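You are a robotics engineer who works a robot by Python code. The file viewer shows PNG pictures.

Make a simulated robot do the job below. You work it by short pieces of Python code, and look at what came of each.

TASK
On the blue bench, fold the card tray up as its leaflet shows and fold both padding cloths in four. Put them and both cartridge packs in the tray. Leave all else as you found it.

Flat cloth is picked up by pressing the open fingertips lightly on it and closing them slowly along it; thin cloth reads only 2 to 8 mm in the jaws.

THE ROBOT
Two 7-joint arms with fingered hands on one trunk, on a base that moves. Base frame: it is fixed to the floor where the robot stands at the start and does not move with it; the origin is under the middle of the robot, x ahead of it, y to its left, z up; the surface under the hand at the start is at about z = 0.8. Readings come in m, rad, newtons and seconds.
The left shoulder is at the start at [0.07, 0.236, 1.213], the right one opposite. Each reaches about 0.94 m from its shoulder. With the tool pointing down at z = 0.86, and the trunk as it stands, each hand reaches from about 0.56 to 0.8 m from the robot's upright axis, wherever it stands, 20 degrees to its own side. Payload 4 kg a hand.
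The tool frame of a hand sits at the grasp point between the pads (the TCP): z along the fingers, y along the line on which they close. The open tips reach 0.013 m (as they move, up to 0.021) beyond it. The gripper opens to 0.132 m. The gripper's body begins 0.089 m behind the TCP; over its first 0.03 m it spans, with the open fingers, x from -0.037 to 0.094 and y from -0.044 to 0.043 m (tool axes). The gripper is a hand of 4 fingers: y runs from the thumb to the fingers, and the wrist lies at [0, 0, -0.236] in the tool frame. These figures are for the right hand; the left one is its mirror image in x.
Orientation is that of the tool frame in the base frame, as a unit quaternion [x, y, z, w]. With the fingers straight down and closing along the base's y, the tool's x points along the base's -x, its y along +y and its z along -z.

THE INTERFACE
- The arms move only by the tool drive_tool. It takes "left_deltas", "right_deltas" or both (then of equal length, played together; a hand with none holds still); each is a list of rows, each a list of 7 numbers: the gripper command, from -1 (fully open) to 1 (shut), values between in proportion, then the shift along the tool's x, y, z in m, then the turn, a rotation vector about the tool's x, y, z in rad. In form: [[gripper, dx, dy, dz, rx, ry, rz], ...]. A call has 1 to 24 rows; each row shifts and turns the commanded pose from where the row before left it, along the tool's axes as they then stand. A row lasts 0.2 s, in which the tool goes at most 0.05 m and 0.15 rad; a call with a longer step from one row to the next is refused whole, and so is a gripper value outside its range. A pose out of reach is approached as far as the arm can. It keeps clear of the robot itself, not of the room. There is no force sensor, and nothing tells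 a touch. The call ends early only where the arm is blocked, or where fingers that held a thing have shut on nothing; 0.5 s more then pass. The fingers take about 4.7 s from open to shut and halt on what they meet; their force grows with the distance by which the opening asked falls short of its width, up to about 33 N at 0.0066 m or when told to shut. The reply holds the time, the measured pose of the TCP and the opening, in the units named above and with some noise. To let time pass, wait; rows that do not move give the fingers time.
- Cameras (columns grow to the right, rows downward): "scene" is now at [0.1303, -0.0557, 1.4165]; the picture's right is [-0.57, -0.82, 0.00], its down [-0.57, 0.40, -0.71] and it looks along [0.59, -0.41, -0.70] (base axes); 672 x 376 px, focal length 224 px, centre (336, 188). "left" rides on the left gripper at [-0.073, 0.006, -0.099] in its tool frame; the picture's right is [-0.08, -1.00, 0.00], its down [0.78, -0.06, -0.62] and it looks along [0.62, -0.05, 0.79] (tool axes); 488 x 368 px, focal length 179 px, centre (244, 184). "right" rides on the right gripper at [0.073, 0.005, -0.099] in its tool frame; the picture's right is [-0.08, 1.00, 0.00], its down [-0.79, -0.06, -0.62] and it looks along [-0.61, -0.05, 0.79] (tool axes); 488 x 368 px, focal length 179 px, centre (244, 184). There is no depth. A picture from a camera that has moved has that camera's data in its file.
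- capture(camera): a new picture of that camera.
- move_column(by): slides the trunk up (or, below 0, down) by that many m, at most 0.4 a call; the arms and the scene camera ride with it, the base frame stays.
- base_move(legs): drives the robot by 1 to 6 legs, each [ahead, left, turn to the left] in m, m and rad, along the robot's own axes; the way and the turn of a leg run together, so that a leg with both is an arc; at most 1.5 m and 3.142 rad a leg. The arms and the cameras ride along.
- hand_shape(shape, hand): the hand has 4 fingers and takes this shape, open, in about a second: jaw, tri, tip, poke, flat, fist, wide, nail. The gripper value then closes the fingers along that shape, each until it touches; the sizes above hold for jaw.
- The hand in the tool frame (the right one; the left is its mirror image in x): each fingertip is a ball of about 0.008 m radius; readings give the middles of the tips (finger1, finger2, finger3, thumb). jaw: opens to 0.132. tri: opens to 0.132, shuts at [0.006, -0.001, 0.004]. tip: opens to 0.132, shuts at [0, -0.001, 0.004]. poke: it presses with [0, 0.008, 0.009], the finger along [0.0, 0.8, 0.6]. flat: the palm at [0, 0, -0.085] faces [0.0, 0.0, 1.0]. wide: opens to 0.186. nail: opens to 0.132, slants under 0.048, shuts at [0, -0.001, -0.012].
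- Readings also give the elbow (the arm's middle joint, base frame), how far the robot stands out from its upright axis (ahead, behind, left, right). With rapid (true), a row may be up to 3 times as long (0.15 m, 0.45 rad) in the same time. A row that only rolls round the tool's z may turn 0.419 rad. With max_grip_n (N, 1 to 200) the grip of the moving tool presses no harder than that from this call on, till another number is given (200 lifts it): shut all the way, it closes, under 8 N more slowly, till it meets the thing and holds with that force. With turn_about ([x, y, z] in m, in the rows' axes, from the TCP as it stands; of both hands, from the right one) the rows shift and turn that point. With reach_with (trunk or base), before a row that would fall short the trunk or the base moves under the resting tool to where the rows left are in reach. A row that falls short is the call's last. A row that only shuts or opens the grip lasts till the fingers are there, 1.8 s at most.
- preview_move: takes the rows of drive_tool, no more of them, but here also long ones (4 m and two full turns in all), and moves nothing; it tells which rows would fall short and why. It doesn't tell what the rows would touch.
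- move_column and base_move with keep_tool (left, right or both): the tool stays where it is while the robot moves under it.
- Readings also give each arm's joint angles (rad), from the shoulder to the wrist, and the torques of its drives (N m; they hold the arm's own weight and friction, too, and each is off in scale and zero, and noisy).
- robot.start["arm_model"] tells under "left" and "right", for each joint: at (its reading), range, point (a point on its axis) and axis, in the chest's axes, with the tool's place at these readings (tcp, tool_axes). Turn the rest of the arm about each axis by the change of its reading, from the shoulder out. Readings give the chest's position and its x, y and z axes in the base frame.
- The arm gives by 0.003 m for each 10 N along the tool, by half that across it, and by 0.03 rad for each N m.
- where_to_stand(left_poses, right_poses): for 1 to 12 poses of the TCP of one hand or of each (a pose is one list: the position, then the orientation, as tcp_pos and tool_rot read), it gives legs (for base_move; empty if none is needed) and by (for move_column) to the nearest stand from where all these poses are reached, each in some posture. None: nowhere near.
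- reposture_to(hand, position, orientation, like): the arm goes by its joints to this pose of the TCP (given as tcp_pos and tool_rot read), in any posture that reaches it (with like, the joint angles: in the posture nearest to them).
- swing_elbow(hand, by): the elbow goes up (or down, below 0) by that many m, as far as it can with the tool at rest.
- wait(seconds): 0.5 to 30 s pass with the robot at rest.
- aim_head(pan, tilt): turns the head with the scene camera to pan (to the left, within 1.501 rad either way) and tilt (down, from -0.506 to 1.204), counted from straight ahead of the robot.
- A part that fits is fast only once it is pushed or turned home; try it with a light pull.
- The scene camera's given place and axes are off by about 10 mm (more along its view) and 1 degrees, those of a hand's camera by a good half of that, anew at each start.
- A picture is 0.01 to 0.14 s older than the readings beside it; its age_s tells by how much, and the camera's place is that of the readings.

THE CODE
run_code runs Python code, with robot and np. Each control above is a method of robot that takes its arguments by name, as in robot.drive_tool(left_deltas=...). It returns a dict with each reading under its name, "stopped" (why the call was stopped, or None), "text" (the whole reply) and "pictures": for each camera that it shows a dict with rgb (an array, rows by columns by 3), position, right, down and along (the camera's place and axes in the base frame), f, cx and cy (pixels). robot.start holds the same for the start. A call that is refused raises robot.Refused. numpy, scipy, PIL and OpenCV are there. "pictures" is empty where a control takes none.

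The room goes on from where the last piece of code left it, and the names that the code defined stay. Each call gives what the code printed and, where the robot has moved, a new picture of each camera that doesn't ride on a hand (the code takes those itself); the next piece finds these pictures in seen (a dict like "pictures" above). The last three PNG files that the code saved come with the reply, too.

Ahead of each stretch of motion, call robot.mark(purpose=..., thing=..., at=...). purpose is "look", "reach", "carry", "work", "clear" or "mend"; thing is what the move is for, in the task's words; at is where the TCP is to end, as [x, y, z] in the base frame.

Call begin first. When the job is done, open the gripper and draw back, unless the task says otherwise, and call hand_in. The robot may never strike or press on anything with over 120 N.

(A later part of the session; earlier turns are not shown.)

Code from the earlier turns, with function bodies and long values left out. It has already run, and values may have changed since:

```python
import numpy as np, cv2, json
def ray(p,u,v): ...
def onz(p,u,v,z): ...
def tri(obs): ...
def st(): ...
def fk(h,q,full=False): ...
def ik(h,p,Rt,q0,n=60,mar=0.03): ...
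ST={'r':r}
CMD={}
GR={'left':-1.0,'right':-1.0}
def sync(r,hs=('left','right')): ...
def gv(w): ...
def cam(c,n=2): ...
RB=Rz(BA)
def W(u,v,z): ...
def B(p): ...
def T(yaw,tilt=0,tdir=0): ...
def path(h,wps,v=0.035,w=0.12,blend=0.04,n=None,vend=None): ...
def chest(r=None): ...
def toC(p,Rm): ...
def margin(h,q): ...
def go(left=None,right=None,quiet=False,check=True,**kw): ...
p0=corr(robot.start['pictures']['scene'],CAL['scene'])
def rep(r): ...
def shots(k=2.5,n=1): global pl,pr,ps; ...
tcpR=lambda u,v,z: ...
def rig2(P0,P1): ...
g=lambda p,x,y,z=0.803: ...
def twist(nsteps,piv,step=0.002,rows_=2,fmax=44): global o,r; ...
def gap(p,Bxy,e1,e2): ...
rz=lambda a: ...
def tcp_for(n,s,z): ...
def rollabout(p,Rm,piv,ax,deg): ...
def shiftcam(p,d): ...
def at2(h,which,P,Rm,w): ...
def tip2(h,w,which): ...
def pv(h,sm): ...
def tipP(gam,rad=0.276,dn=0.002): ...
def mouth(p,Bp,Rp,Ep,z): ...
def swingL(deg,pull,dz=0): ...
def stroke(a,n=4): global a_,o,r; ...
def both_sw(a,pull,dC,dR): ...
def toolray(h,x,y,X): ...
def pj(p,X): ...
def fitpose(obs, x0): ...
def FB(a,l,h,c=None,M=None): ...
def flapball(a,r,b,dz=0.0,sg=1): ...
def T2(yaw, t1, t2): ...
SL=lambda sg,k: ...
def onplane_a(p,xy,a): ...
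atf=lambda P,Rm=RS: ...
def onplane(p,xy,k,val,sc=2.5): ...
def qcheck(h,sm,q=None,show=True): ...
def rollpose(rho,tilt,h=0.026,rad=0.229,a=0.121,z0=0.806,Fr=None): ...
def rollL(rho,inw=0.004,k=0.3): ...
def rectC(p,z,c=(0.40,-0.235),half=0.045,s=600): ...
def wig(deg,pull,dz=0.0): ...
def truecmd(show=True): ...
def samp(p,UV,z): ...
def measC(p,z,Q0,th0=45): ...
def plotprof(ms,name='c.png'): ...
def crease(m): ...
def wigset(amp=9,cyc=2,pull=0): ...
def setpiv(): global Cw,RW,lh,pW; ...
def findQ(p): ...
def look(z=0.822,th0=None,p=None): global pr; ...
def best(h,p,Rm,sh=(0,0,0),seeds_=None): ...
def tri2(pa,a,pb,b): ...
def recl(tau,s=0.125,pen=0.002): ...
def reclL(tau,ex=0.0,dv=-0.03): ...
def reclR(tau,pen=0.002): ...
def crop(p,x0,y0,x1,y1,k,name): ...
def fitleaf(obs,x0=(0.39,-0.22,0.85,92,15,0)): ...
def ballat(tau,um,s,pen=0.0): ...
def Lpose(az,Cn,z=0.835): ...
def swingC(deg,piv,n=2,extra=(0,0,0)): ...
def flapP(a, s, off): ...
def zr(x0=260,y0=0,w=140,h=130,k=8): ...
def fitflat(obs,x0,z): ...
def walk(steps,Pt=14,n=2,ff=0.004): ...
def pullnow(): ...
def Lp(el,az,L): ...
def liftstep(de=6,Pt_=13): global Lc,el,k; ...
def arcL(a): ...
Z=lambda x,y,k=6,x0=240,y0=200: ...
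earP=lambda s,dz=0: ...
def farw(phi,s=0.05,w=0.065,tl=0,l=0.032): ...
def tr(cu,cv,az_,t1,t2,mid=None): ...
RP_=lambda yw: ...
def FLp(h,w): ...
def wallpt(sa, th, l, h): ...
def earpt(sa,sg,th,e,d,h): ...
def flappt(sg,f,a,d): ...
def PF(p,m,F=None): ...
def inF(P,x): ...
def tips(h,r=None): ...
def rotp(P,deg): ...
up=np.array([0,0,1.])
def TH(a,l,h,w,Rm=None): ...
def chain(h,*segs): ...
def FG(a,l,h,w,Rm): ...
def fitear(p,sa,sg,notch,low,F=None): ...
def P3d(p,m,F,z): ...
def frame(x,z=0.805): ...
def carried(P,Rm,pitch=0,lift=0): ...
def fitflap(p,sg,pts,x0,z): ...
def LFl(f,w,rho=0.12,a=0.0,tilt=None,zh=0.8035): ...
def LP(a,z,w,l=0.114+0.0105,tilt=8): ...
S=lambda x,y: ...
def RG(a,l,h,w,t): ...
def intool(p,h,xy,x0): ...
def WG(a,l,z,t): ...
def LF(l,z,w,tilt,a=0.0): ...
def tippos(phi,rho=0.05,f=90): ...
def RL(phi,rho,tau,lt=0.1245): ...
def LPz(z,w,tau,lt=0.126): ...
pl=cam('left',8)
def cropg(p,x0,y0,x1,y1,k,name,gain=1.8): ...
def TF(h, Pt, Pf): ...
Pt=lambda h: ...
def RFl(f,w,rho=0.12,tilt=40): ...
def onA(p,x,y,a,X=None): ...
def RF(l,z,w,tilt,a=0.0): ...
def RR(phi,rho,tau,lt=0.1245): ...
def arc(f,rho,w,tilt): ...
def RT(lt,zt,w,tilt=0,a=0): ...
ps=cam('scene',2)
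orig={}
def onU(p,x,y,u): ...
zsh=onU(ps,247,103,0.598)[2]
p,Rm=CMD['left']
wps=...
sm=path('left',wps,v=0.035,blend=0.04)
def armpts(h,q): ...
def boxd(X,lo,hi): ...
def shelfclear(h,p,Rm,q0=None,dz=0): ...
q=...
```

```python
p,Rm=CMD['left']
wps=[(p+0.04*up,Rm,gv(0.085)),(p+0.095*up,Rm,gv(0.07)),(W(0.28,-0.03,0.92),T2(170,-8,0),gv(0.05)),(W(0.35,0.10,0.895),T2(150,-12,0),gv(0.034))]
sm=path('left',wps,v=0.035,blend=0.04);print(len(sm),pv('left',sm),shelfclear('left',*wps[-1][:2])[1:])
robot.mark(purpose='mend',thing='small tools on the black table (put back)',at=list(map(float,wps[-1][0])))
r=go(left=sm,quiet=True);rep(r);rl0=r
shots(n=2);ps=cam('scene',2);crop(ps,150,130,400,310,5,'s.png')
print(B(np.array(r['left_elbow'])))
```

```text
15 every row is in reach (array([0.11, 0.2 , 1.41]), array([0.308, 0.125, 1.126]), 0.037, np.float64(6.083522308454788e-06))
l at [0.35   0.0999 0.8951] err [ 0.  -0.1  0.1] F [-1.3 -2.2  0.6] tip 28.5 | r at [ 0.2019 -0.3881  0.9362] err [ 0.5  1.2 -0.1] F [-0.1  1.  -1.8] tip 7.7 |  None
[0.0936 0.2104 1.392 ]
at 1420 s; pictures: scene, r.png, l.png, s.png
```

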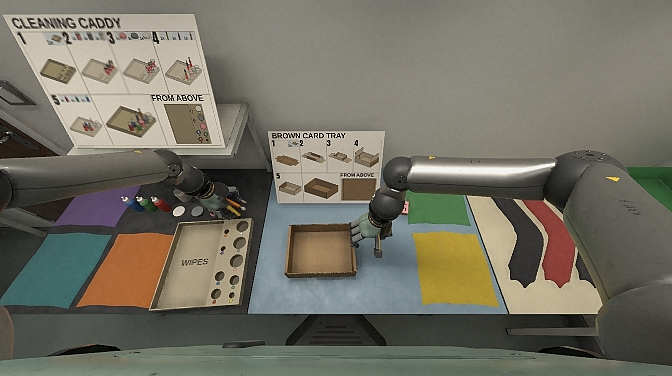

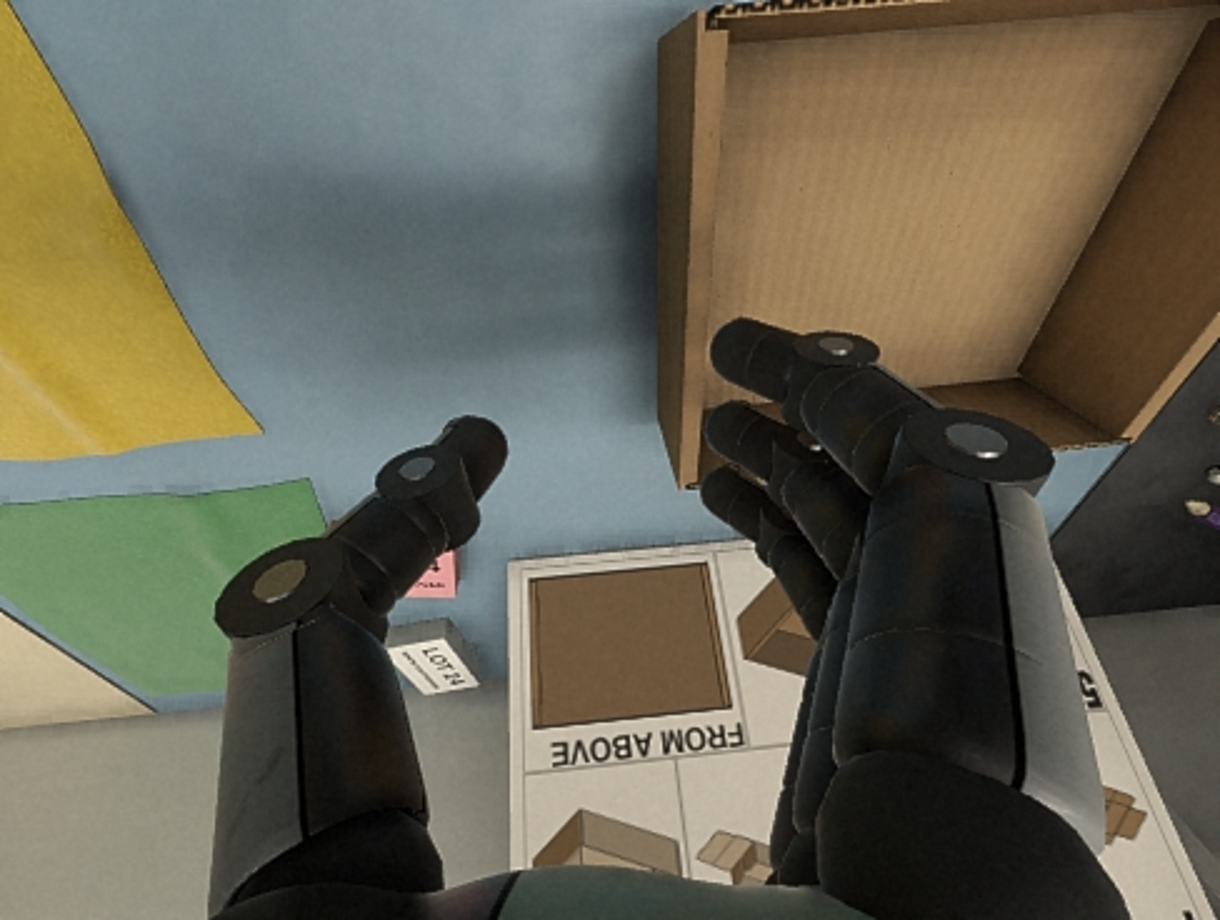

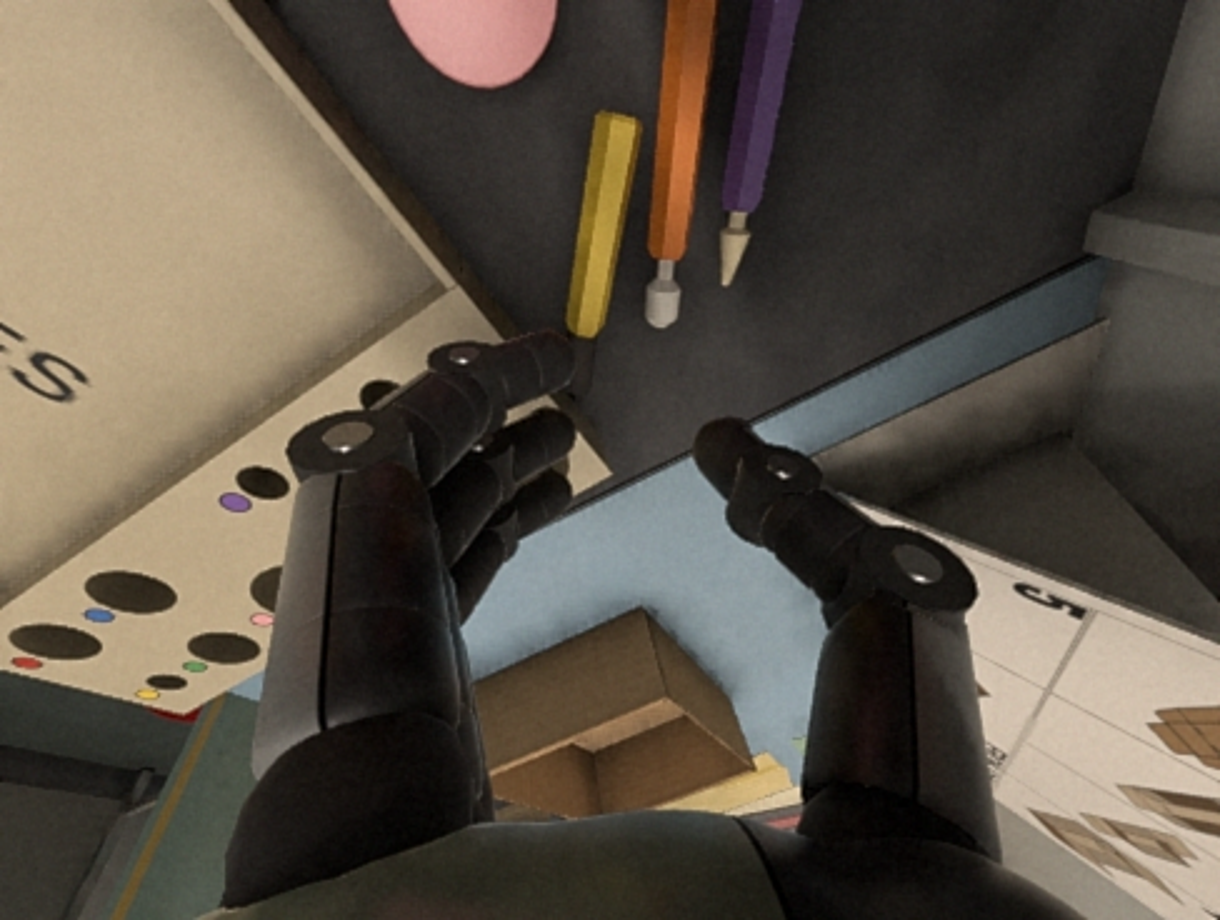

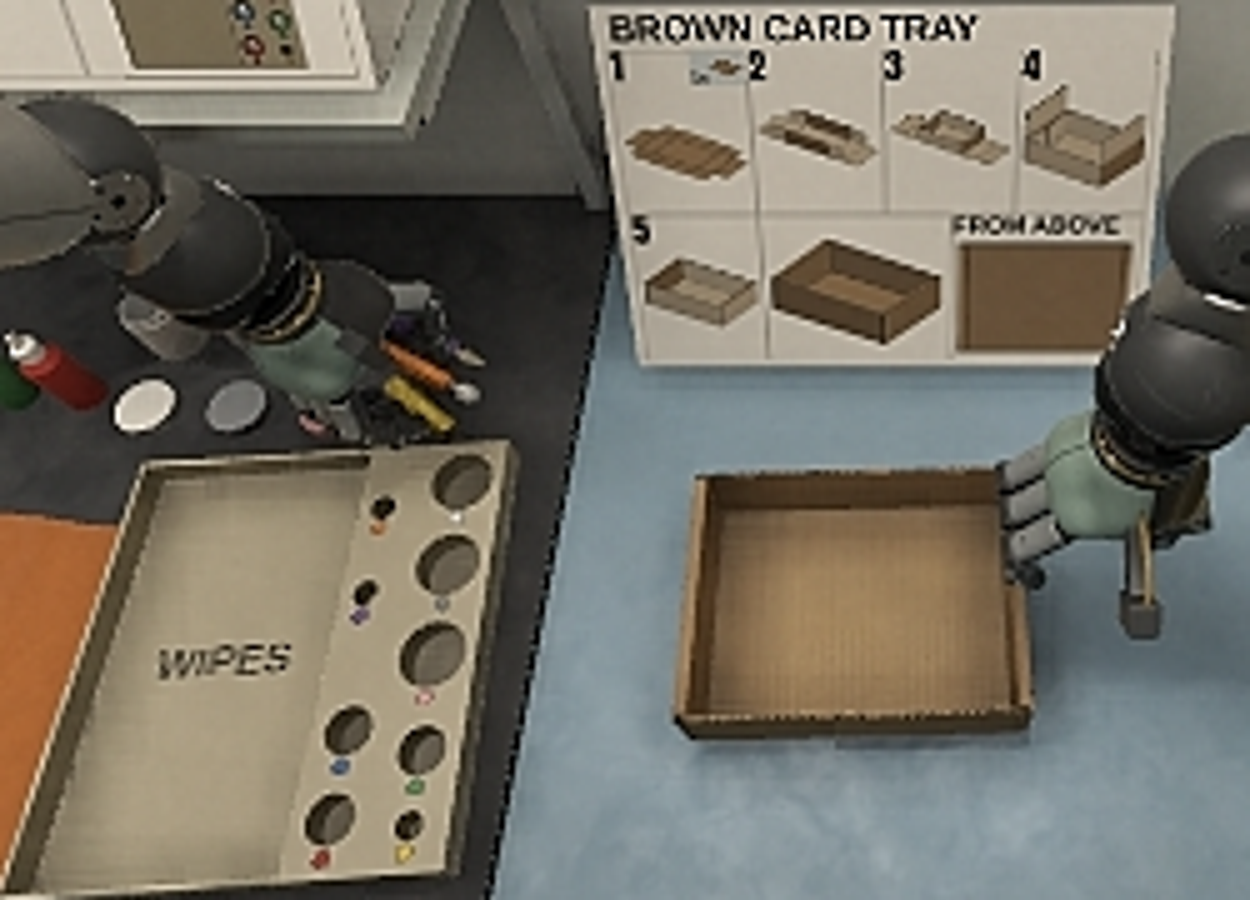

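```python
z=0.808
now={}
for n,a,b,w1,w2 in (('yellow',(619,116),(584,332),(590,150),(636,156)),('orange',(692,5),(666,255),(659,100),(706,104)),('purple',(777,5),(741,208),(738,100),(781,104))):
    A=g(pl,*a,z);Bb=g(pl,*b,z);now[n]=(A,Bb)
    print(n,A.round(4),Bb.round(4),np.degrees(np.arctan2(*(Bb-A)[[1,0]])).round(1),np.linalg.norm(Bb-A).round(3),'width',np.linalg.norm(g(pl,*w1,z)-g(pl,*w2,z)).round(4))
print('tips',g(pl,661,325,z).round(3),g(pl,726,286,z).round(3),g(pl,577,395,z).round(3))
for zz in (0.825,0.835):print('caddy rim',g(pl,228,0,zz).round(3),g(pl,462,287,zz).round(3),g(pl,612,472,zz).round(3))
print('caddy foot',g(pl,268,0,0.802).round(3),g(pl,480,290,0.802).round(3))
print('lid',g(pl,480,88,0.812).round(3),g(pl,390,5,0.812).round(3),g(pl,557,5,0.812).round(3))
print('table edge',g(pl,760,418,0.802).round(3),g(pl,1090,258,0.802).round(3),'leg',g(pl,1086,250,0.802).round(3))
print(tri([(pl,612/2.5,472/2.5),(ps,150+510/5,130+440/5)]),B(tri([(pl,612/2.5,472/2.5),(ps,150+510/5,130+440/5)])[0]))
print(B(tri([(pl,726/2.5,286/2.5),(ps,150+486/5,130+364/5)])[0]),B(tri([(pl,662/2.5,303/2.5),(ps,150+466/5,130+392/5)])[0]))
cropg(pl,200,0,340,180,6,'l.png',2.0)
```

```text
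yellow [0.3951 0.1596 0.808 ] [0.3496 0.1006 0.808 ] -127.6 0.074 width 0.0162
orange [0.4266 0.1733 0.808 ] [0.393  0.1116 0.808 ] -118.5 0.07 width 0.0164
purple [0.4513 0.1616 0.808 ] [0.4256 0.1127 0.808 ] -117.7 0.055 width 0.016
tips [0.38  0.086 0.808] [0.412 0.087 0.808] [0.332 0.075 0.808]
caddy rim [0.317 0.224 0.825] [0.322 0.144 0.825] [0.328 0.038 0.825]
caddy rim [0.32  0.221 0.835] [0.325 0.146 0.835] [0.331 0.046 0.835]
caddy foot [0.32  0.226 0.802] [0.322 0.135 0.802]
lid [0.359 0.185 0.812] [0.349 0.21  0.812] [0.389 0.19  0.812]
table edge [0.409 0.004 0.802] [0.586 0.    0.802] leg [0.582 0.006 0.802]
(array([0.5619, 0.1972, 0.8307]), [array([-0.9, -0. ]), array([ 0.2, -0.2])]) [0.3287 0.0435 0.8307]
[0.41   0.0878 0.8081] [0.3823 0.0969 0.811 ]
at 1420 s; pictures: l.png
```

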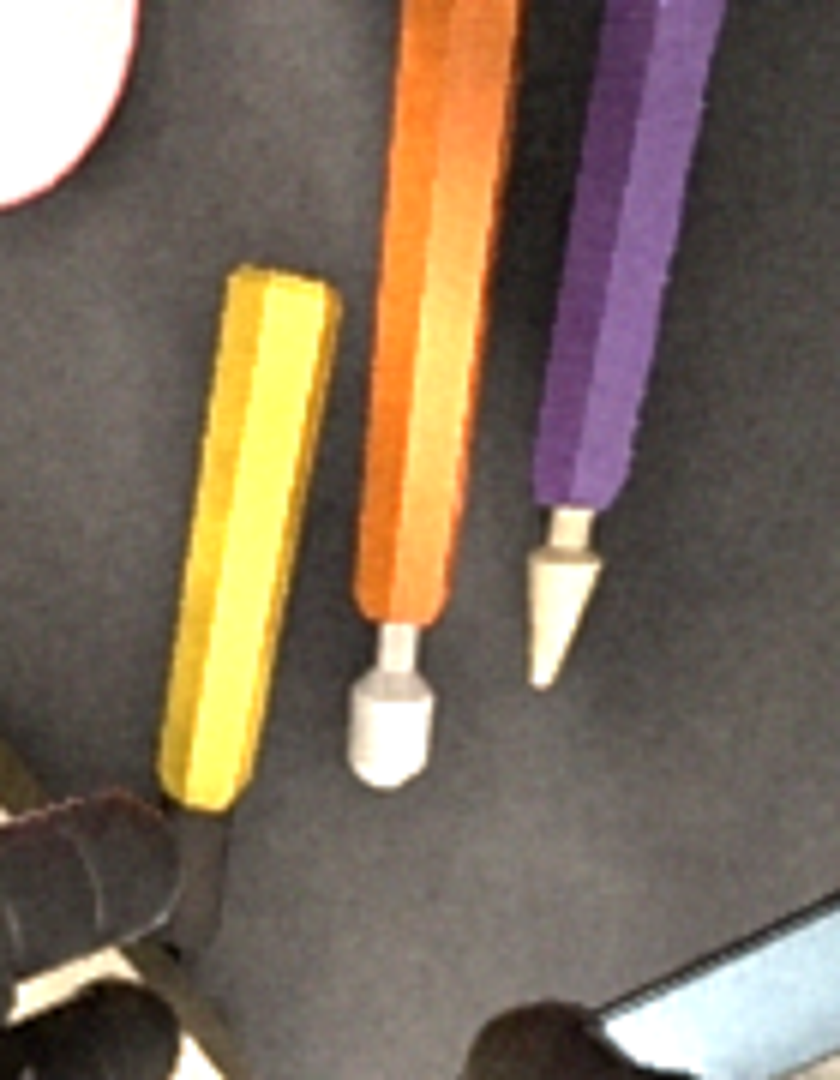

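```python
def leafd(X):
    # distance to the leaflet sheet (mouth u=0.408, v -0.055..-0.475, 30 deg lean, 0.30 long)
    s=np.clip((X[...,0]-0.408)*0.5+(X[...,2]-0.80)*0.866,0,0.30);v=np.clip(X[...,1],-0.475,-0.055)
    return np.linalg.norm(X-np.stack([0.408+0.5*s,v,0.80+0.866*s],-1),axis=-1)
for t1,t2 in ((-5,0),(-5,25),(-5,32),(-8,32),(-5,38)):
    print(t1,t2);q=np.array(ST['r']['left_joint angles'])
    for P_,yaw in (((0.442,0.144,0.85),152),((0.442,0.144,0.812),152),((0.446,0.12,0.815),166),((0.449,0.10,0.812),180),((0.449,0.10,0.835),180),((0.40,0.12,0.84),152)):
        R_=T2(yaw,t1,t2);p_=W(*P_)
        q,E,Wr,cl,e=shelfclear('left',p_,R_,q);X=np.array([B(p_-s*R_[:,2]) for s in np.linspace(0.09,0.236,8)])
        print('  ',q.round(2),E,Wr,cl,'leaf %.3f'%(leafd(X).min()-0.05),np.round(e,4),'m %.2f'%margin('left',q))
```

```text
-5 0
   [ 1.14  0.36 -2.31  0.3  -0.67  0.61 -1.63] [0.17 0.05 1.3 ] [0.424 0.154 1.085] -0.033 leaf 0.158 0.0002 m 0.26
   [ 1.03  0.31 -2.54  0.19 -0.39  0.73 -1.35] [0.15 0.04 1.26] [0.424 0.154 1.047] -0.002 leaf 0.155 0.0084 m 0.03
   [ 1.05  0.27 -2.54  0.19 -0.44  0.7  -1.1 ] [0.16 0.03 1.26] [0.426 0.125 1.05 ] -0.006 leaf 0.129 0.0034 m 0.03
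   [ 1.05  0.23 -2.54  0.2  -0.47  0.66 -0.85] [0.16 0.01 1.26] [0.428 0.1   1.047] -0.006 leaf 0.107 0.0027 m 0.03
   [ 1.09  0.24 -2.27  0.2  -0.72  0.55 -1.14] [0.17 0.01 1.28] [0.428 0.1   1.07 ] -0.024 leaf 0.109 0.0002 m 0.16
   [ 1.03  0.34 -1.27  0.06 -1.04 -0.06 -2.44] [0.17 0.04 1.29] [0.382 0.13  1.075] -0.002 leaf 0.145 0.0111 m 0.03
-5 25
   [ 1.22  0.51 -2.17  0.89 -0.71 -0.26 -1.5 ] [0.16 0.1  1.33] [0.378 0.065 1.063] 0.005 leaf 0.127 0.0 m 0.40
   [ 1.12  0.42 -2.18  0.69 -0.65 -0.19 -1.54] [0.16 0.07 1.3 ] [0.378 0.065 1.025] 0.029 leaf 0.119 0.0 m 0.39
   [ 1.05  0.23 -2.09  0.36 -0.81 -0.12 -1.41] [0.17 0.   1.27] [0.403 0.028 1.028] 0.016 leaf 0.084 0.0002 m 0.33
   [ 1.1   0.11 -2.54  0.36 -0.82  0.2  -0.84] [ 0.17 -0.03  1.28] [0.429 0.    1.025] 0.006 leaf 0.052 0.0176 m 0.03
   [ 1.07  0.06 -2.54  0.22 -0.88  0.27 -0.91] [ 0.17 -0.04  1.27] [0.429 0.    1.048] -0.002 leaf 0.060 0.006 m 0.03
   [ 1.25  0.56 -2.22  1.11 -0.71 -0.37 -1.38] [0.16 0.12 1.34] [0.336 0.041 1.053] 0.041 leaf 0.120 0.0 m 0.35
-5 32
   [ 1.21  0.49 -2.18  0.92 -0.73 -0.41 -1.45] [0.17 0.09 1.33] [0.366 0.043 1.049] 0.021 leaf 0.117 0.0001 m 0.39
   [ 1.1   0.4  -2.18  0.72 -0.66 -0.35 -1.49] [0.16 0.06 1.29] [0.366 0.043 1.011] 0.044 leaf 0.108 0.0 m 0.38
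   [ 0.99  0.13 -2.05  0.22 -0.83 -0.24 -1.46] [ 0.16 -0.03  1.25] [0.397 0.004 1.014] 0.033 leaf 0.069 0.0002 m 0.18
   [ 0.83  0.09 -0.7   0.18  0.   -1.   -2.72] [ 0.15 -0.04  1.24] [ 0.429 -0.025  1.011] 0.033 leaf 0.034 0.0024 m 0.14
   [ 0.96  0.09 -1.06  0.06 -0.53 -0.88 -2.14] [ 0.17 -0.04  1.27] [ 0.429 -0.025  1.034] 0.016 leaf 0.043 0.0002 m 0.03
   [ 0.95  0.04 -2.25  0.06 -0.86 -0.05 -1.57] [ 0.15 -0.06  1.24] [0.324 0.019 1.039] 0.063 leaf 0.113 0.0591 m 0.03
-8 32
   [ 1.21  0.53 -2.17  0.99 -0.66 -0.46 -1.46] [0.16 0.11 1.33] [0.356 0.049 1.048] 0.029 leaf 0.122 0.0001 m 0.39
   [ 1.11  0.45 -2.18  0.8  -0.59 -0.39 -1.49] [0.16 0.08 1.3 ] [0.356 0.049 1.01 ] 0.051 leaf 0.113 0.0 m 0.39
   [ 1.05  0.27 -2.04  0.51 -0.79 -0.37 -1.36] [0.16 0.02 1.27] [0.386 0.007 1.013] 0.034 leaf 0.075 0.0001 m 0.48
   [ 0.88  0.12 -1.02  0.15 -0.39 -0.89 -2.21] [ 0.15 -0.03  1.25] [ 0.418 -0.025  1.01 ] 0.035 leaf 0.039 0.0002 m 0.12
   [ 0.98  0.1  -1.38  0.1  -0.75 -0.69 -1.77] [ 0.17 -0.04  1.27] [ 0.418 -0.025  1.033] 0.021 leaf 0.048 0.0002 m 0.07
   [ 0.95  0.05 -2.26  0.06 -0.82 -0.04 -1.55] [ 0.14 -0.05  1.24] [0.314 0.025 1.038] 0.071 leaf 0.117 0.0676 m 0.03
-5 38
   [ 1.18  0.45 -2.18  0.92 -0.75 -0.54 -1.42] [0.17 0.08 1.32] [0.357 0.025 1.035] 0.035 leaf 0.109 0.0002 m 0.38
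   [ 1.07  0.36 -2.19  0.71 -0.67 -0.47 -1.46] [0.16 0.05 1.28] [0.357 0.025 0.997] 0.057 leaf 0.098 0.0 m 0.38
   [ 0.94  0.1  -1.74  0.13 -0.73 -0.54 -1.73] [ 0.15 -0.04  1.25] [ 0.392 -0.016  1.   ] 0.051 leaf 0.057 0.0002 m 0.10
   [ 0.8   0.1  -0.84  0.24 -0.   -1.07 -2.62] [ 0.14 -0.04  1.23] [ 0.43  -0.045  0.997] 0.051 leaf 0.020 0.0098 m 0.21
   [ 0.79  0.13 -0.82  0.34 -0.02 -1.16 -2.63] [ 0.14 -0.02  1.23] [ 0.43  -0.045  1.02 ] 0.039 leaf 0.029 0.0002 m 0.30
   [ 0.45  0.6  -0.91  1.2  -0.13 -1.15 -2.73] [0.02 0.13 1.19] [0.315 0.001 1.025] 0.083 leaf 0.108 0.0 m 0.27
at 1420 s; pictures: none, as the robot has not moved
```

```python
for dz,t1,t2 in ((0.25,-6,20),(0.3,-6,12),(0.3,-6,20),(0.36,-8,12)):
    print(dz,t1,t2);q=np.array(ST['r']['left_joint angles'])
    for k in np.linspace(0,1,6): q=shelfclear('left',*CMD['left'],q,dz*k)[0]
    print('  start',q.round(2),'m %.2f'%margin('left',q))
    for P_,yaw in (((0.42,0.14,0.84),152),((0.442,0.144,0.812),152),((0.446,0.12,0.815),166),((0.449,0.10,0.812),180),((0.449,0.10,0.835),180),((0.40,0.12,0.84),152)):
        R_=T2(yaw,t1,t2);p_=W(*P_)
        q,E,Wr,cl,e=shelfclear('left',p_,R_,q,dz);X=np.array([B(p_-s*R_[:,2]) for s in np.linspace(0.09,0.236,8)])
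        print('  ',q.round(2),E,Wr,cl,'leaf %.3f'%(leafd(X).min()-0.05),np.round(e,4),'m %.2f'%margin('left',q))
print(robot.start['arm_model']['left']['range'])
q=np.array(ST['r']['right_joint angles'])
for dz in (0,0.1,0.2,0.25,0.3):
    q,e=ik('right',*toC(W(0.30,-0.50,0.98)+dz*up,T2(90,20,0)),q);print(dz,q.round(2),e,margin('right',q))
```

```text
0.25 -6 20
  start [ 1.88  1.14 -1.99  1.76 -1.2   0.08 -1.47] m 0.27
   [ 1.76  0.86 -2.09  1.53 -1.16 -0.23 -1.4 ] [0.12 0.2  1.24] [0.361 0.08  1.061] 0.026 leaf 0.136 0.0 m 0.31
   [ 1.69  0.8  -2.1   1.4  -1.08 -0.21 -1.45] [0.14 0.18 1.22] [0.383 0.084 1.033] 0.035 leaf 0.129 0.0001 m 0.38
   [ 1.65  0.68 -2.05  1.31 -1.21 -0.19 -1.17] [0.16 0.15 1.22] [0.403 0.048 1.036] 0.021 leaf 0.096 0.0002 m 0.26
   [ 1.61  0.56 -2.02  1.16 -1.31 -0.15 -0.94] [0.18 0.11 1.2 ] [0.425 0.019 1.033] 0.012 leaf 0.067 0.0002 m 0.15
   [ 1.65  0.57 -2.    1.19 -1.35 -0.14 -0.94] [0.18 0.12 1.22] [0.425 0.019 1.056] -0.004 leaf 0.073 0.0 m 0.11
   [ 1.75  0.88 -2.06  1.64 -1.2  -0.28 -1.32] [0.11 0.2  1.23] [0.341 0.06  1.061] 0.038 leaf 0.126 0.0001 m 0.26
0.3 -6 12
  start [ 1.97  1.14 -1.96  1.77 -1.31  0.13 -1.46] m 0.16
   [ 1.85  0.9  -2.05  1.47 -1.24 -0.02 -1.49] [0.11 0.21 1.21] [0.375 0.108 1.07 ] 0.013 leaf 0.145 0.0 m 0.23
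   [ 1.78  0.83 -2.06  1.35 -1.17 -0.01 -1.54] [0.13 0.19 1.19] [0.397 0.112 1.042] 0.026 leaf 0.140 0.0001 m 0.29
   [ 1.75  0.75 -2.02  1.3  -1.25 -0.02 -1.25] [0.15 0.17 1.19] [0.41  0.078 1.045] 0.017 leaf 0.111 0.0001 m 0.21
   [ 1.72  0.66 -1.99  1.23 -1.32 -0.02 -1.  ] [0.17 0.14 1.19] [0.425 0.051 1.042] 0.013 leaf 0.086 0.0001 m 0.14
   [ 1.76  0.66 -1.98  1.24 -1.36 -0.   -1.  ] [0.16 0.14 1.2 ] [0.425 0.051 1.065] -0.005 leaf 0.090 0.0 m 0.10
   [ 1.84  0.92 -2.01  1.59 -1.27 -0.07 -1.41] [0.1  0.21 1.2 ] [0.355 0.088 1.07 ] 0.022 leaf 0.134 0.0 m 0.19
0.3 -6 20
  start [ 1.97  1.14 -1.96  1.77 -1.31  0.13 -1.46] m 0.16
   [ 1.85  0.88 -2.07  1.57 -1.25 -0.19 -1.39] [0.11 0.2  1.21] [0.361 0.08  1.061] 0.027 leaf 0.136 0.0 m 0.21
   [ 1.78  0.83 -2.08  1.45 -1.18 -0.18 -1.44] [0.13 0.19 1.19] [0.383 0.084 1.033] 0.039 leaf 0.129 0.0001 m 0.29
   [ 1.75  0.7  -2.04  1.36 -1.3  -0.16 -1.16] [0.16 0.16 1.19] [0.403 0.048 1.036] 0.026 leaf 0.096 0.0002 m 0.17
   [ 1.71  0.58 -2.01  1.22 -1.39 -0.11 -0.93] [0.18 0.12 1.18] [0.425 0.019 1.033] 0.017 leaf 0.067 0.0002 m 0.08
   [ 1.75  0.59 -2.    1.23 -1.43 -0.1  -0.93] [0.18 0.12 1.2 ] [0.425 0.019 1.056] 0.0 leaf 0.073 0.0 m 0.04
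   [ 1.84  0.9  -2.03  1.67 -1.3  -0.23 -1.31] [0.11 0.21 1.21] [0.341 0.06  1.061] 0.038 leaf 0.126 0.0001 m 0.17
0.36 -8 12
  start [ 2.08  1.11 -1.92  1.75 -1.43  0.21 -1.46] m 0.03
   [ 1.95  0.93 -2.01  1.51 -1.33  0.01 -1.5 ] [0.09 0.21 1.17] [0.368 0.112 1.069] 0.017 leaf 0.147 0.0 m 0.14
   [ 1.89  0.88 -2.03  1.4  -1.26  0.02 -1.54] [0.11 0.2  1.16] [0.39  0.116 1.041] 0.034 leaf 0.142 0.0001 m 0.21
   [ 1.86  0.79 -2.    1.37 -1.33 -0.   -1.24] [0.13 0.18 1.16] [0.403 0.08  1.044] 0.027 leaf 0.113 0.0001 m 0.13
   [ 1.83  0.7  -1.97  1.31 -1.4  -0.   -0.98] [0.15 0.15 1.16] [0.416 0.051 1.041] 0.023 leaf 0.087 0.0001 m 0.07
   [ 1.87  0.69 -1.97  1.3  -1.44  0.02 -0.99] [0.15 0.15 1.17] [0.416 0.051 1.064] 0.004 leaf 0.091 0.0 m 0.03
   [ 1.95  0.96 -1.98  1.63 -1.36 -0.02 -1.41] [0.09 0.22 1.17] [0.348 0.092 1.069] 0.027 leaf 0.136 0.0 m 0.10
[[-1.15192, 2.96706], [-0.40143, 2.56563], [-2.56563, 2.56563], [0.03491, 2.51327], [-1.46608, 1.46608], [-2.00713, 2.00713], [-3.00197, 3.00197]]
0 [ 1.22  0.91 -1.64  1.67 -1.01  0.02  0.69] 1.3564156689674381e-05 0.45962625226210996
0.1 [ 1.38  0.98 -1.56  1.82 -1.19  0.1   0.82] 6.764576745832345e-06 0.2764727137967058
0.2 [ 1.55  1.01 -1.47  1.9  -1.37  0.23  0.92] 7.806489514370688e-06 0.09705860383952203
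0.25 [ 1.67  1.   -1.47  1.9  -1.44  0.32  0.96] 1.701631740752744e-05 0.030000000000000027
0.3 [ 1.88  0.98 -1.6   1.89 -1.44  0.44  0.99] 0.00012076045779751588 0.030000000000000027
at 1420 s; pictures: none, as the robot has not moved
```

```python
for dz,t1,t2 in ((0.2,-13,10),(0.2,-13,15),(0.23,-13,12)):
    print(dz,t1,t2);q=np.array(ST['r']['left_joint angles'])
    for k in np.linspace(0,1,6): q=shelfclear('left',*CMD['left'],q,dz*k)[0]
    for P_,yaw in (((0.42,0.14,0.84),152),((0.442,0.144,0.812),152),((0.449,0.10,0.812),180),((0.445,0.10,0.835),180),((0.40,0.12,0.84),152)):
        R_=T2(yaw,t1,t2);p_=W(*P_)
        q,E,Wr,cl,e=shelfclear('left',p_,R_,q,dz)
        print('  ',q.round(2),E,Wr,cl,np.round(e,4),'m %.2f'%margin('left',q))
Rr_=T2(90,40,12)
smr=path('right',[(W(0.28,-0.47,0.95),T2(90,22,6),gv(0.04)),(W(0.40,-0.545,0.93),Rr_,gv(0.02))],v=0.035)
print(len(smr),pv('right',smr))
q=np.array(ST['r']['right_joint angles'])
for dz,P_ in ((0,(0.40,-0.545,0.93)),(0.1,(0.40,-0.545,0.93)),(0.2,(0.40,-0.545,0.93)),(0.2,(0.47,-0.51,0.89)),(0.2,(0.42,-0.42,0.89))):
    q,e=ik('right',*toC(W(*P_)+dz*up,Rr_),q);print(dz,q.round(2),round(e,4),round(margin('right',q),2),(armpts('right',q)[3]-dz*up).round(2))
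```

```text
0.2 -13 10
   [ 1.65  0.96 -2.07  1.48 -0.92 -0.1  -1.54] [0.1  0.22 1.26] [0.354 0.129 1.066] 0.026 0.0 m 0.49
   [ 1.58  0.89 -2.08  1.33 -0.85 -0.06 -1.58] [0.12 0.2  1.24] [0.376 0.133 1.038] 0.034 0.0001 m 0.48
   [ 1.53  0.73 -1.98  1.29 -1.05 -0.19 -0.99] [0.15 0.16 1.23] [0.396 0.059 1.038] 0.021 0.0002 m 0.42
   [ 1.57  0.76 -1.97  1.34 -1.09 -0.19 -0.98] [0.15 0.17 1.24] [0.392 0.059 1.061] 0.007 0.0 m 0.37
   [ 1.64  1.   -2.05  1.59 -0.94 -0.17 -1.49] [0.09 0.23 1.26] [0.334 0.109 1.066] 0.038 0.0 m 0.52
0.2 -13 15
   [ 1.65  0.96 -2.09  1.53 -0.92 -0.22 -1.5 ] [0.1  0.22 1.26] [0.345 0.111 1.062] 0.034 0.0 m 0.48
   [ 1.58  0.88 -2.1   1.39 -0.85 -0.18 -1.54] [0.12 0.2  1.24] [0.367 0.115 1.034] 0.042 0.0001 m 0.47
   [ 1.52  0.68 -1.99  1.28 -1.1  -0.26 -0.95] [0.16 0.15 1.23] [0.397 0.039 1.034] 0.023 0.0 m 0.37
   [ 1.56  0.71 -1.98  1.34 -1.15 -0.26 -0.93] [0.16 0.16 1.24] [0.393 0.039 1.057] 0.009 0.0 m 0.32
   [ 1.64  0.98 -2.06  1.64 -0.95 -0.28 -1.44] [0.09 0.23 1.26] [0.325 0.091 1.062] 0.047 0.0 m 0.51
0.23 -13 12
   [ 1.71  0.98 -2.06  1.54 -0.98 -0.14 -1.51] [0.09 0.23 1.24] [0.351 0.122 1.065] 0.029 0.0002 m 0.48
   [ 1.64  0.91 -2.08  1.4  -0.91 -0.1  -1.55] [0.11 0.21 1.23] [0.373 0.126 1.037] 0.039 0.0001 m 0.49
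   [ 1.59  0.73 -1.98  1.33 -1.12 -0.2  -0.96] [0.15 0.16 1.22] [0.396 0.051 1.037] 0.024 0.0002 m 0.35
   [ 1.63  0.76 -1.97  1.38 -1.17 -0.2  -0.94] [0.15 0.17 1.23] [0.392 0.051 1.06 ] 0.009 0.0 m 0.30
   [ 1.7   1.01 -2.04  1.64 -1.01 -0.2  -1.45] [0.08 0.23 1.24] [0.331 0.102 1.065] 0.042 0.0 m 0.45
10 every row is in reach
0 [ 1.05  0.84 -1.64  1.12 -0.6   0.51  0.34] 0.0001 0.87 [ 0.09 -0.76  1.33]
0.1 [ 1.2   0.99 -1.59  1.38 -0.74  0.44  0.44] 0.0 0.73 [ 0.07 -0.79  1.28]
0.2 [ 1.36  1.08 -1.53  1.53 -0.9   0.44  0.53] 0.0 0.56 [ 0.06 -0.81  1.22]
0.2 [ 1.35  0.82 -1.58  1.18 -0.87  0.49  0.47] 0.0 0.59 [ 0.13 -0.75  1.2 ]
0.2 [ 1.26  0.85 -1.5   1.53 -0.81  0.24  0.67] 0.0 0.66 [ 0.12 -0.76  1.18]
at 1420 s; pictures: scene
```

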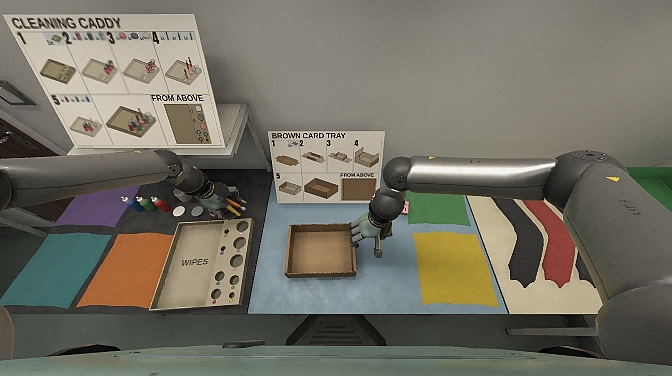

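```python
robot.mark(purpose='mend',thing='leaflet (to be put back)',at=list(map(float,W(0.40,-0.545,0.93))))
r=go(right=smr,quiet=True)
robot.mark(purpose='mend',thing='small tools on the black table (put back)',at=list(map(float,W(0.44,0.14,0.812))))
r=robot.move_column(by=-0.21,keep_tool='both');print(r['stopped']);sync(r)
r=robot.hand_shape(shape='tip',hand='left');ST['r']=r;GR['left']=-1;sync(r,['left'])
print(r['left_fingertips'],r['left_gripper_width'],r['chest position'] if 'chest position' in r else [k for k in r if 'chest' in k])
rl0=r;r00=r;rep(r);truecmd()
shots(n=2);ps=cam('scene',2);crop(ps,100,130,450,370,4,'s.png')
print(B(np.array(r['left_elbow'])),r['left_joint angles'])
```

```text
None
[[-0.0231, 0.0941, -0.0054], [0.0001, 0.0701, 0.0062], [0.023, 0.0954, -0.006], [0.0, -0.0716, 0.005]] 0.13 [-0.0072, -0.0429, 1.2478]
l at [0.3493 0.099  0.8956] err [0. 0. 0.] F [0. 0. 0.] tip 0.0 | r at [ 0.3998 -0.5449  0.9292] err [ 0.1  0.  -0.5] F [0. 0. 0.] tip 0.0 |  None
left true cmd [0.3496 0.0999 0.8952] my cmd [0.3493 0.099  0.8956] meas [0.3493 0.099  0.8956]
right true cmd [ 0.4    -0.5456  0.9287] my cmd [ 0.3997 -0.545   0.9297] meas [ 0.3998 -0.5449  0.9292]
[0.043  0.2526 1.274 ] [1.803, 1.134, -2.023, 1.747, -1.107, 0.035, -1.485]
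at 1428 s; pictures: scene, r.png, l.png, s.png
```

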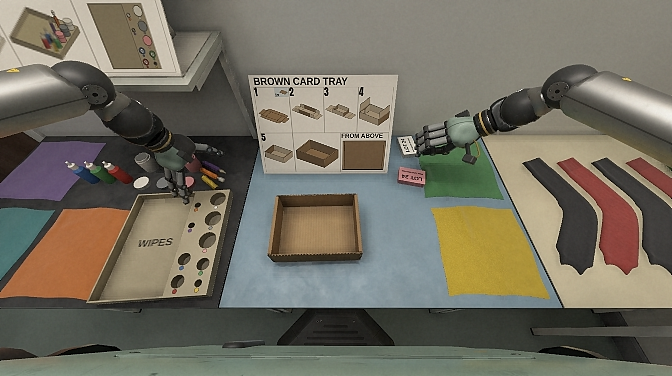

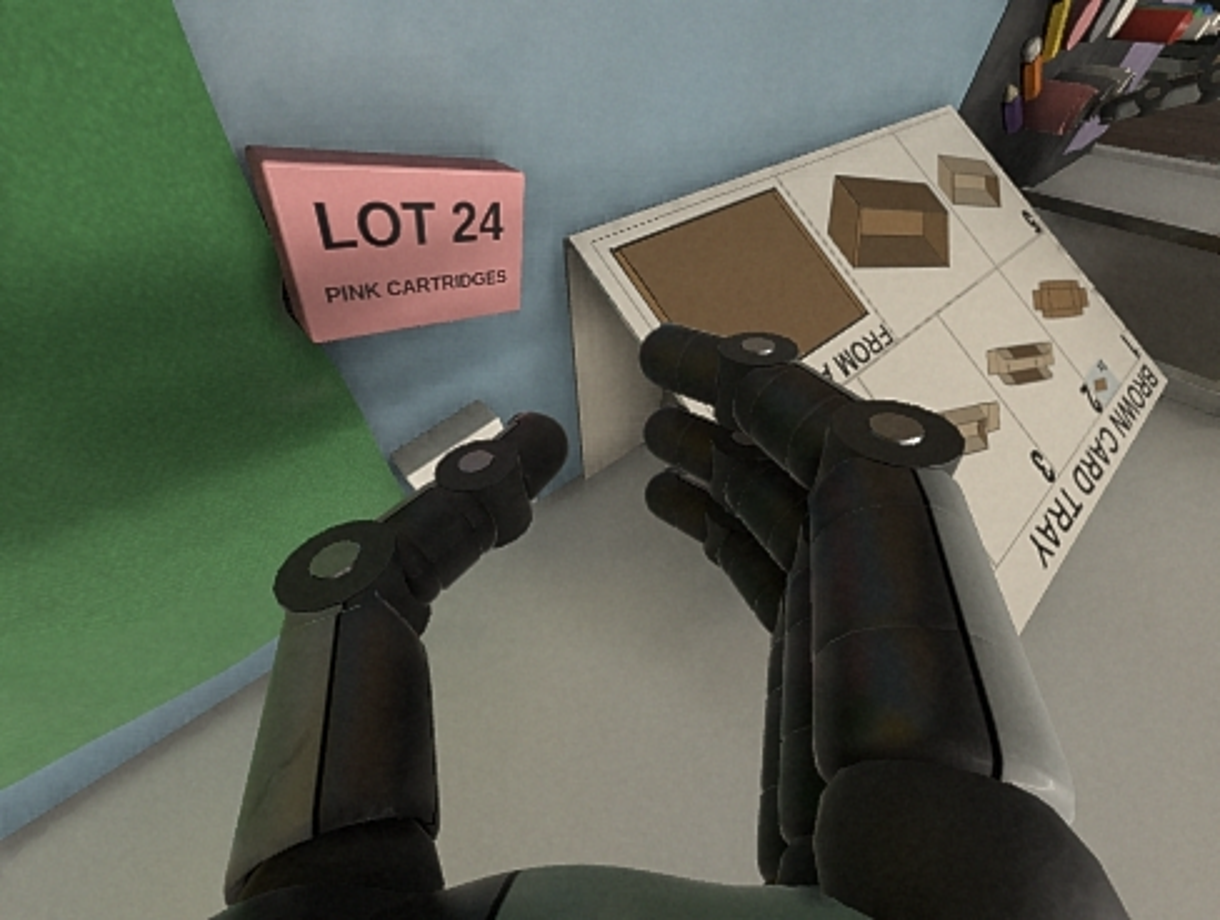

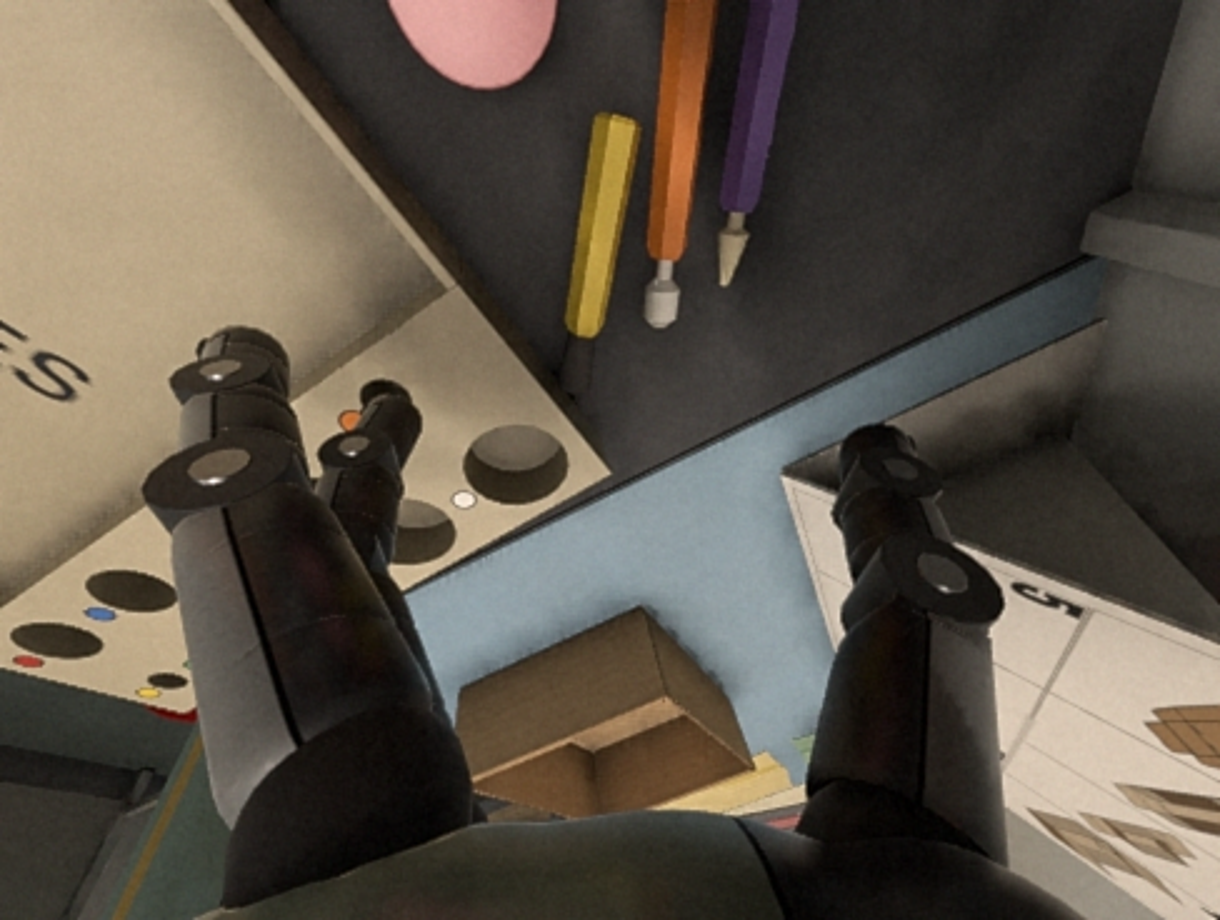

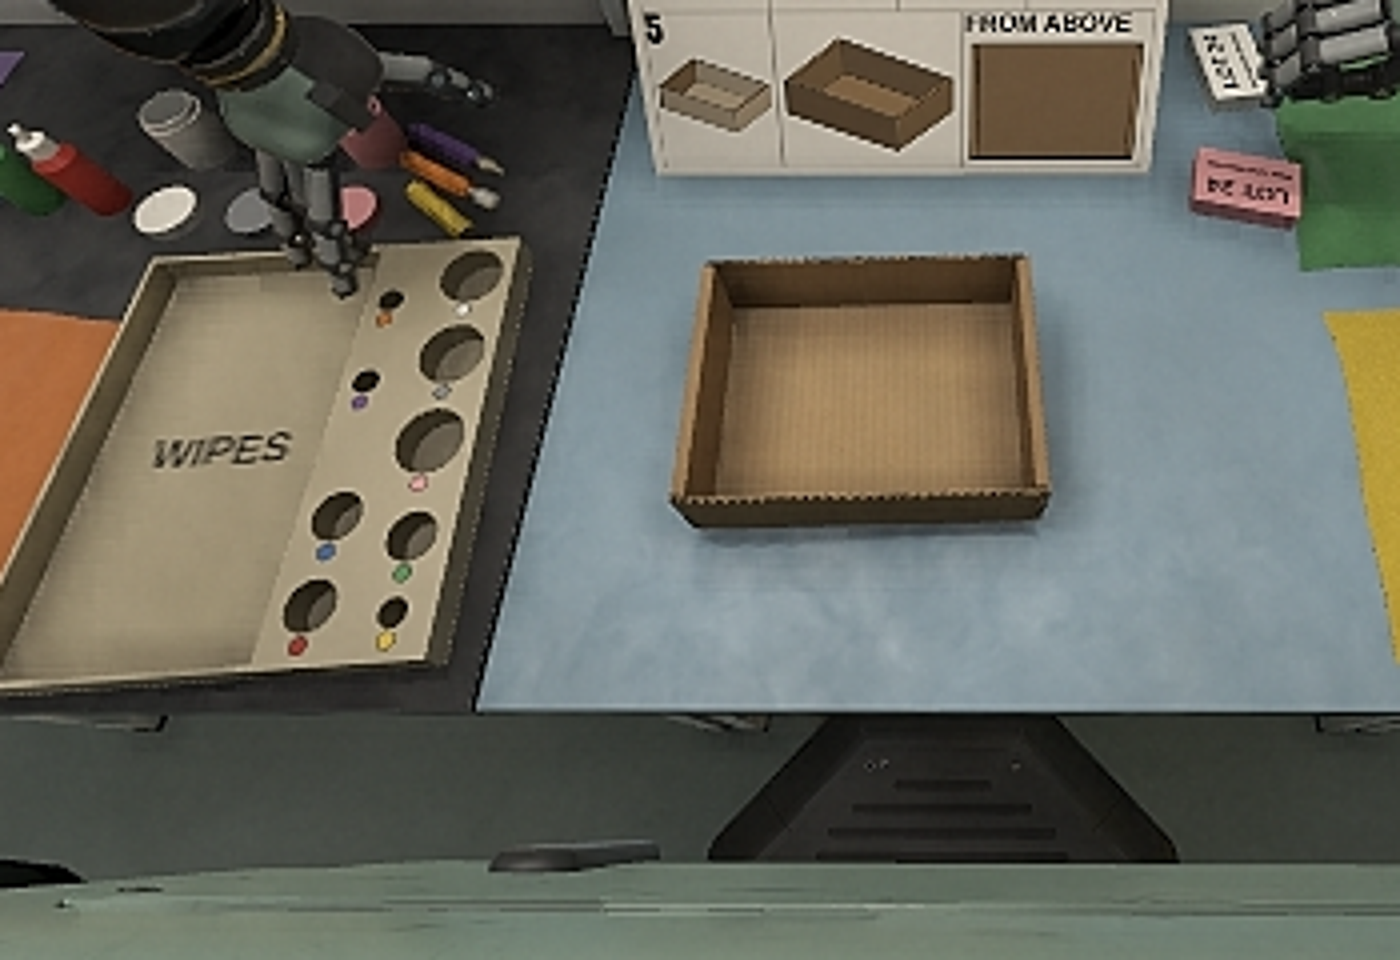

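```python
def TP(P,yaw,w,t1=13,t2=-10):
    # thumb ball at bench point P, tip shape
    Rm=T2(yaw,t1,t2);return (W(*P)-Rm@np.array([0,-(w/2+0.008),0.005]),Rm,gv(w))
e=TP((0.4234,0.1385,0.834),332.3,0.03)
wps=[(W(0.35,0.10,0.893),T2(210,-6,10),gv(0.095)),(W(0.36,0.105,0.885),T2(270,3,-12*-1 if False else 12*0+0),gv(0.06)),e]
Rz=lambda yaw,tilt,tdir:T(yaw,tilt,tdir)
print('z dir end',RB.T@e[1][:,2])
wps=[(W(0.35,0.10,0.893),T(210,13,-5),gv(0.095)),(W(0.36,0.105,0.885),T(270,15,5),gv(0.06)),(W(0.39,0.12,0.865),T(315,16,8),gv(0.038)),e]
sm=path('left',wps,v=0.03,w=0.135,blend=0.02);print(len(sm),pv('left',sm))
q=np.array(ST['r']['left_joint angles'])
for s in sm[::3]+[sm[-1]]:
    q,E,Wr,cl,er=shelfclear('left',s[0],s[1],q);print(q.round(2),Wr,cl)
```

```text
z dir end [ 0.2782  0.0484 -0.9593]
26 every row is in reach
[ 1.79  1.13 -2.02  1.74 -1.1   0.03 -1.42] [0.306 0.122 1.126] 0.039
[ 1.77  1.14 -1.98  1.77 -1.11 -0.03 -1.02] [0.3   0.117 1.125] 0.044
[ 1.74  1.13 -1.95  1.79 -1.13 -0.08 -0.61] [0.297 0.109 1.123] 0.047
[ 1.71  1.13 -1.92  1.79 -1.15 -0.12 -0.22] [0.297 0.104 1.121] 0.048
[ 1.68  1.13 -1.89  1.79 -1.15 -0.15  0.16] [0.297 0.103 1.117] 0.048
[ 1.65  1.12 -1.86  1.78 -1.15 -0.18  0.55] [0.299 0.1   1.114] 0.048
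[ 1.61  1.1  -1.83  1.72 -1.14 -0.2   0.9 ] [0.309 0.104 1.105] 0.04
[ 1.56  1.08 -1.8   1.65 -1.12 -0.2   1.24] [0.322 0.11  1.094] 0.031
[ 1.5   0.96 -1.78  1.42 -1.07 -0.17  1.49] [0.368 0.115 1.074] 0.012
[ 1.49  0.93 -1.77  1.38 -1.06 -0.16  1.52] [0.376 0.116 1.07 ] 0.011
at 1428 s; pictures: scene
```

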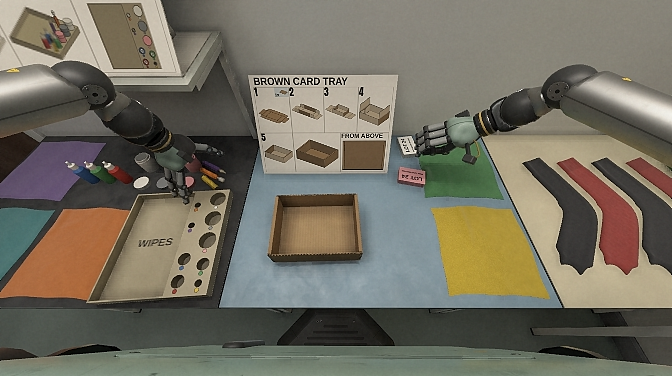

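```python
crop(ps,130,10,270,150,8,'s.png')
pt=dict(ps);pt['position']=np.array(ps['position'])+np.array([-0.0011,-0.0005,0.2093])
```

```text
at 1428 s; pictures: s.png
```

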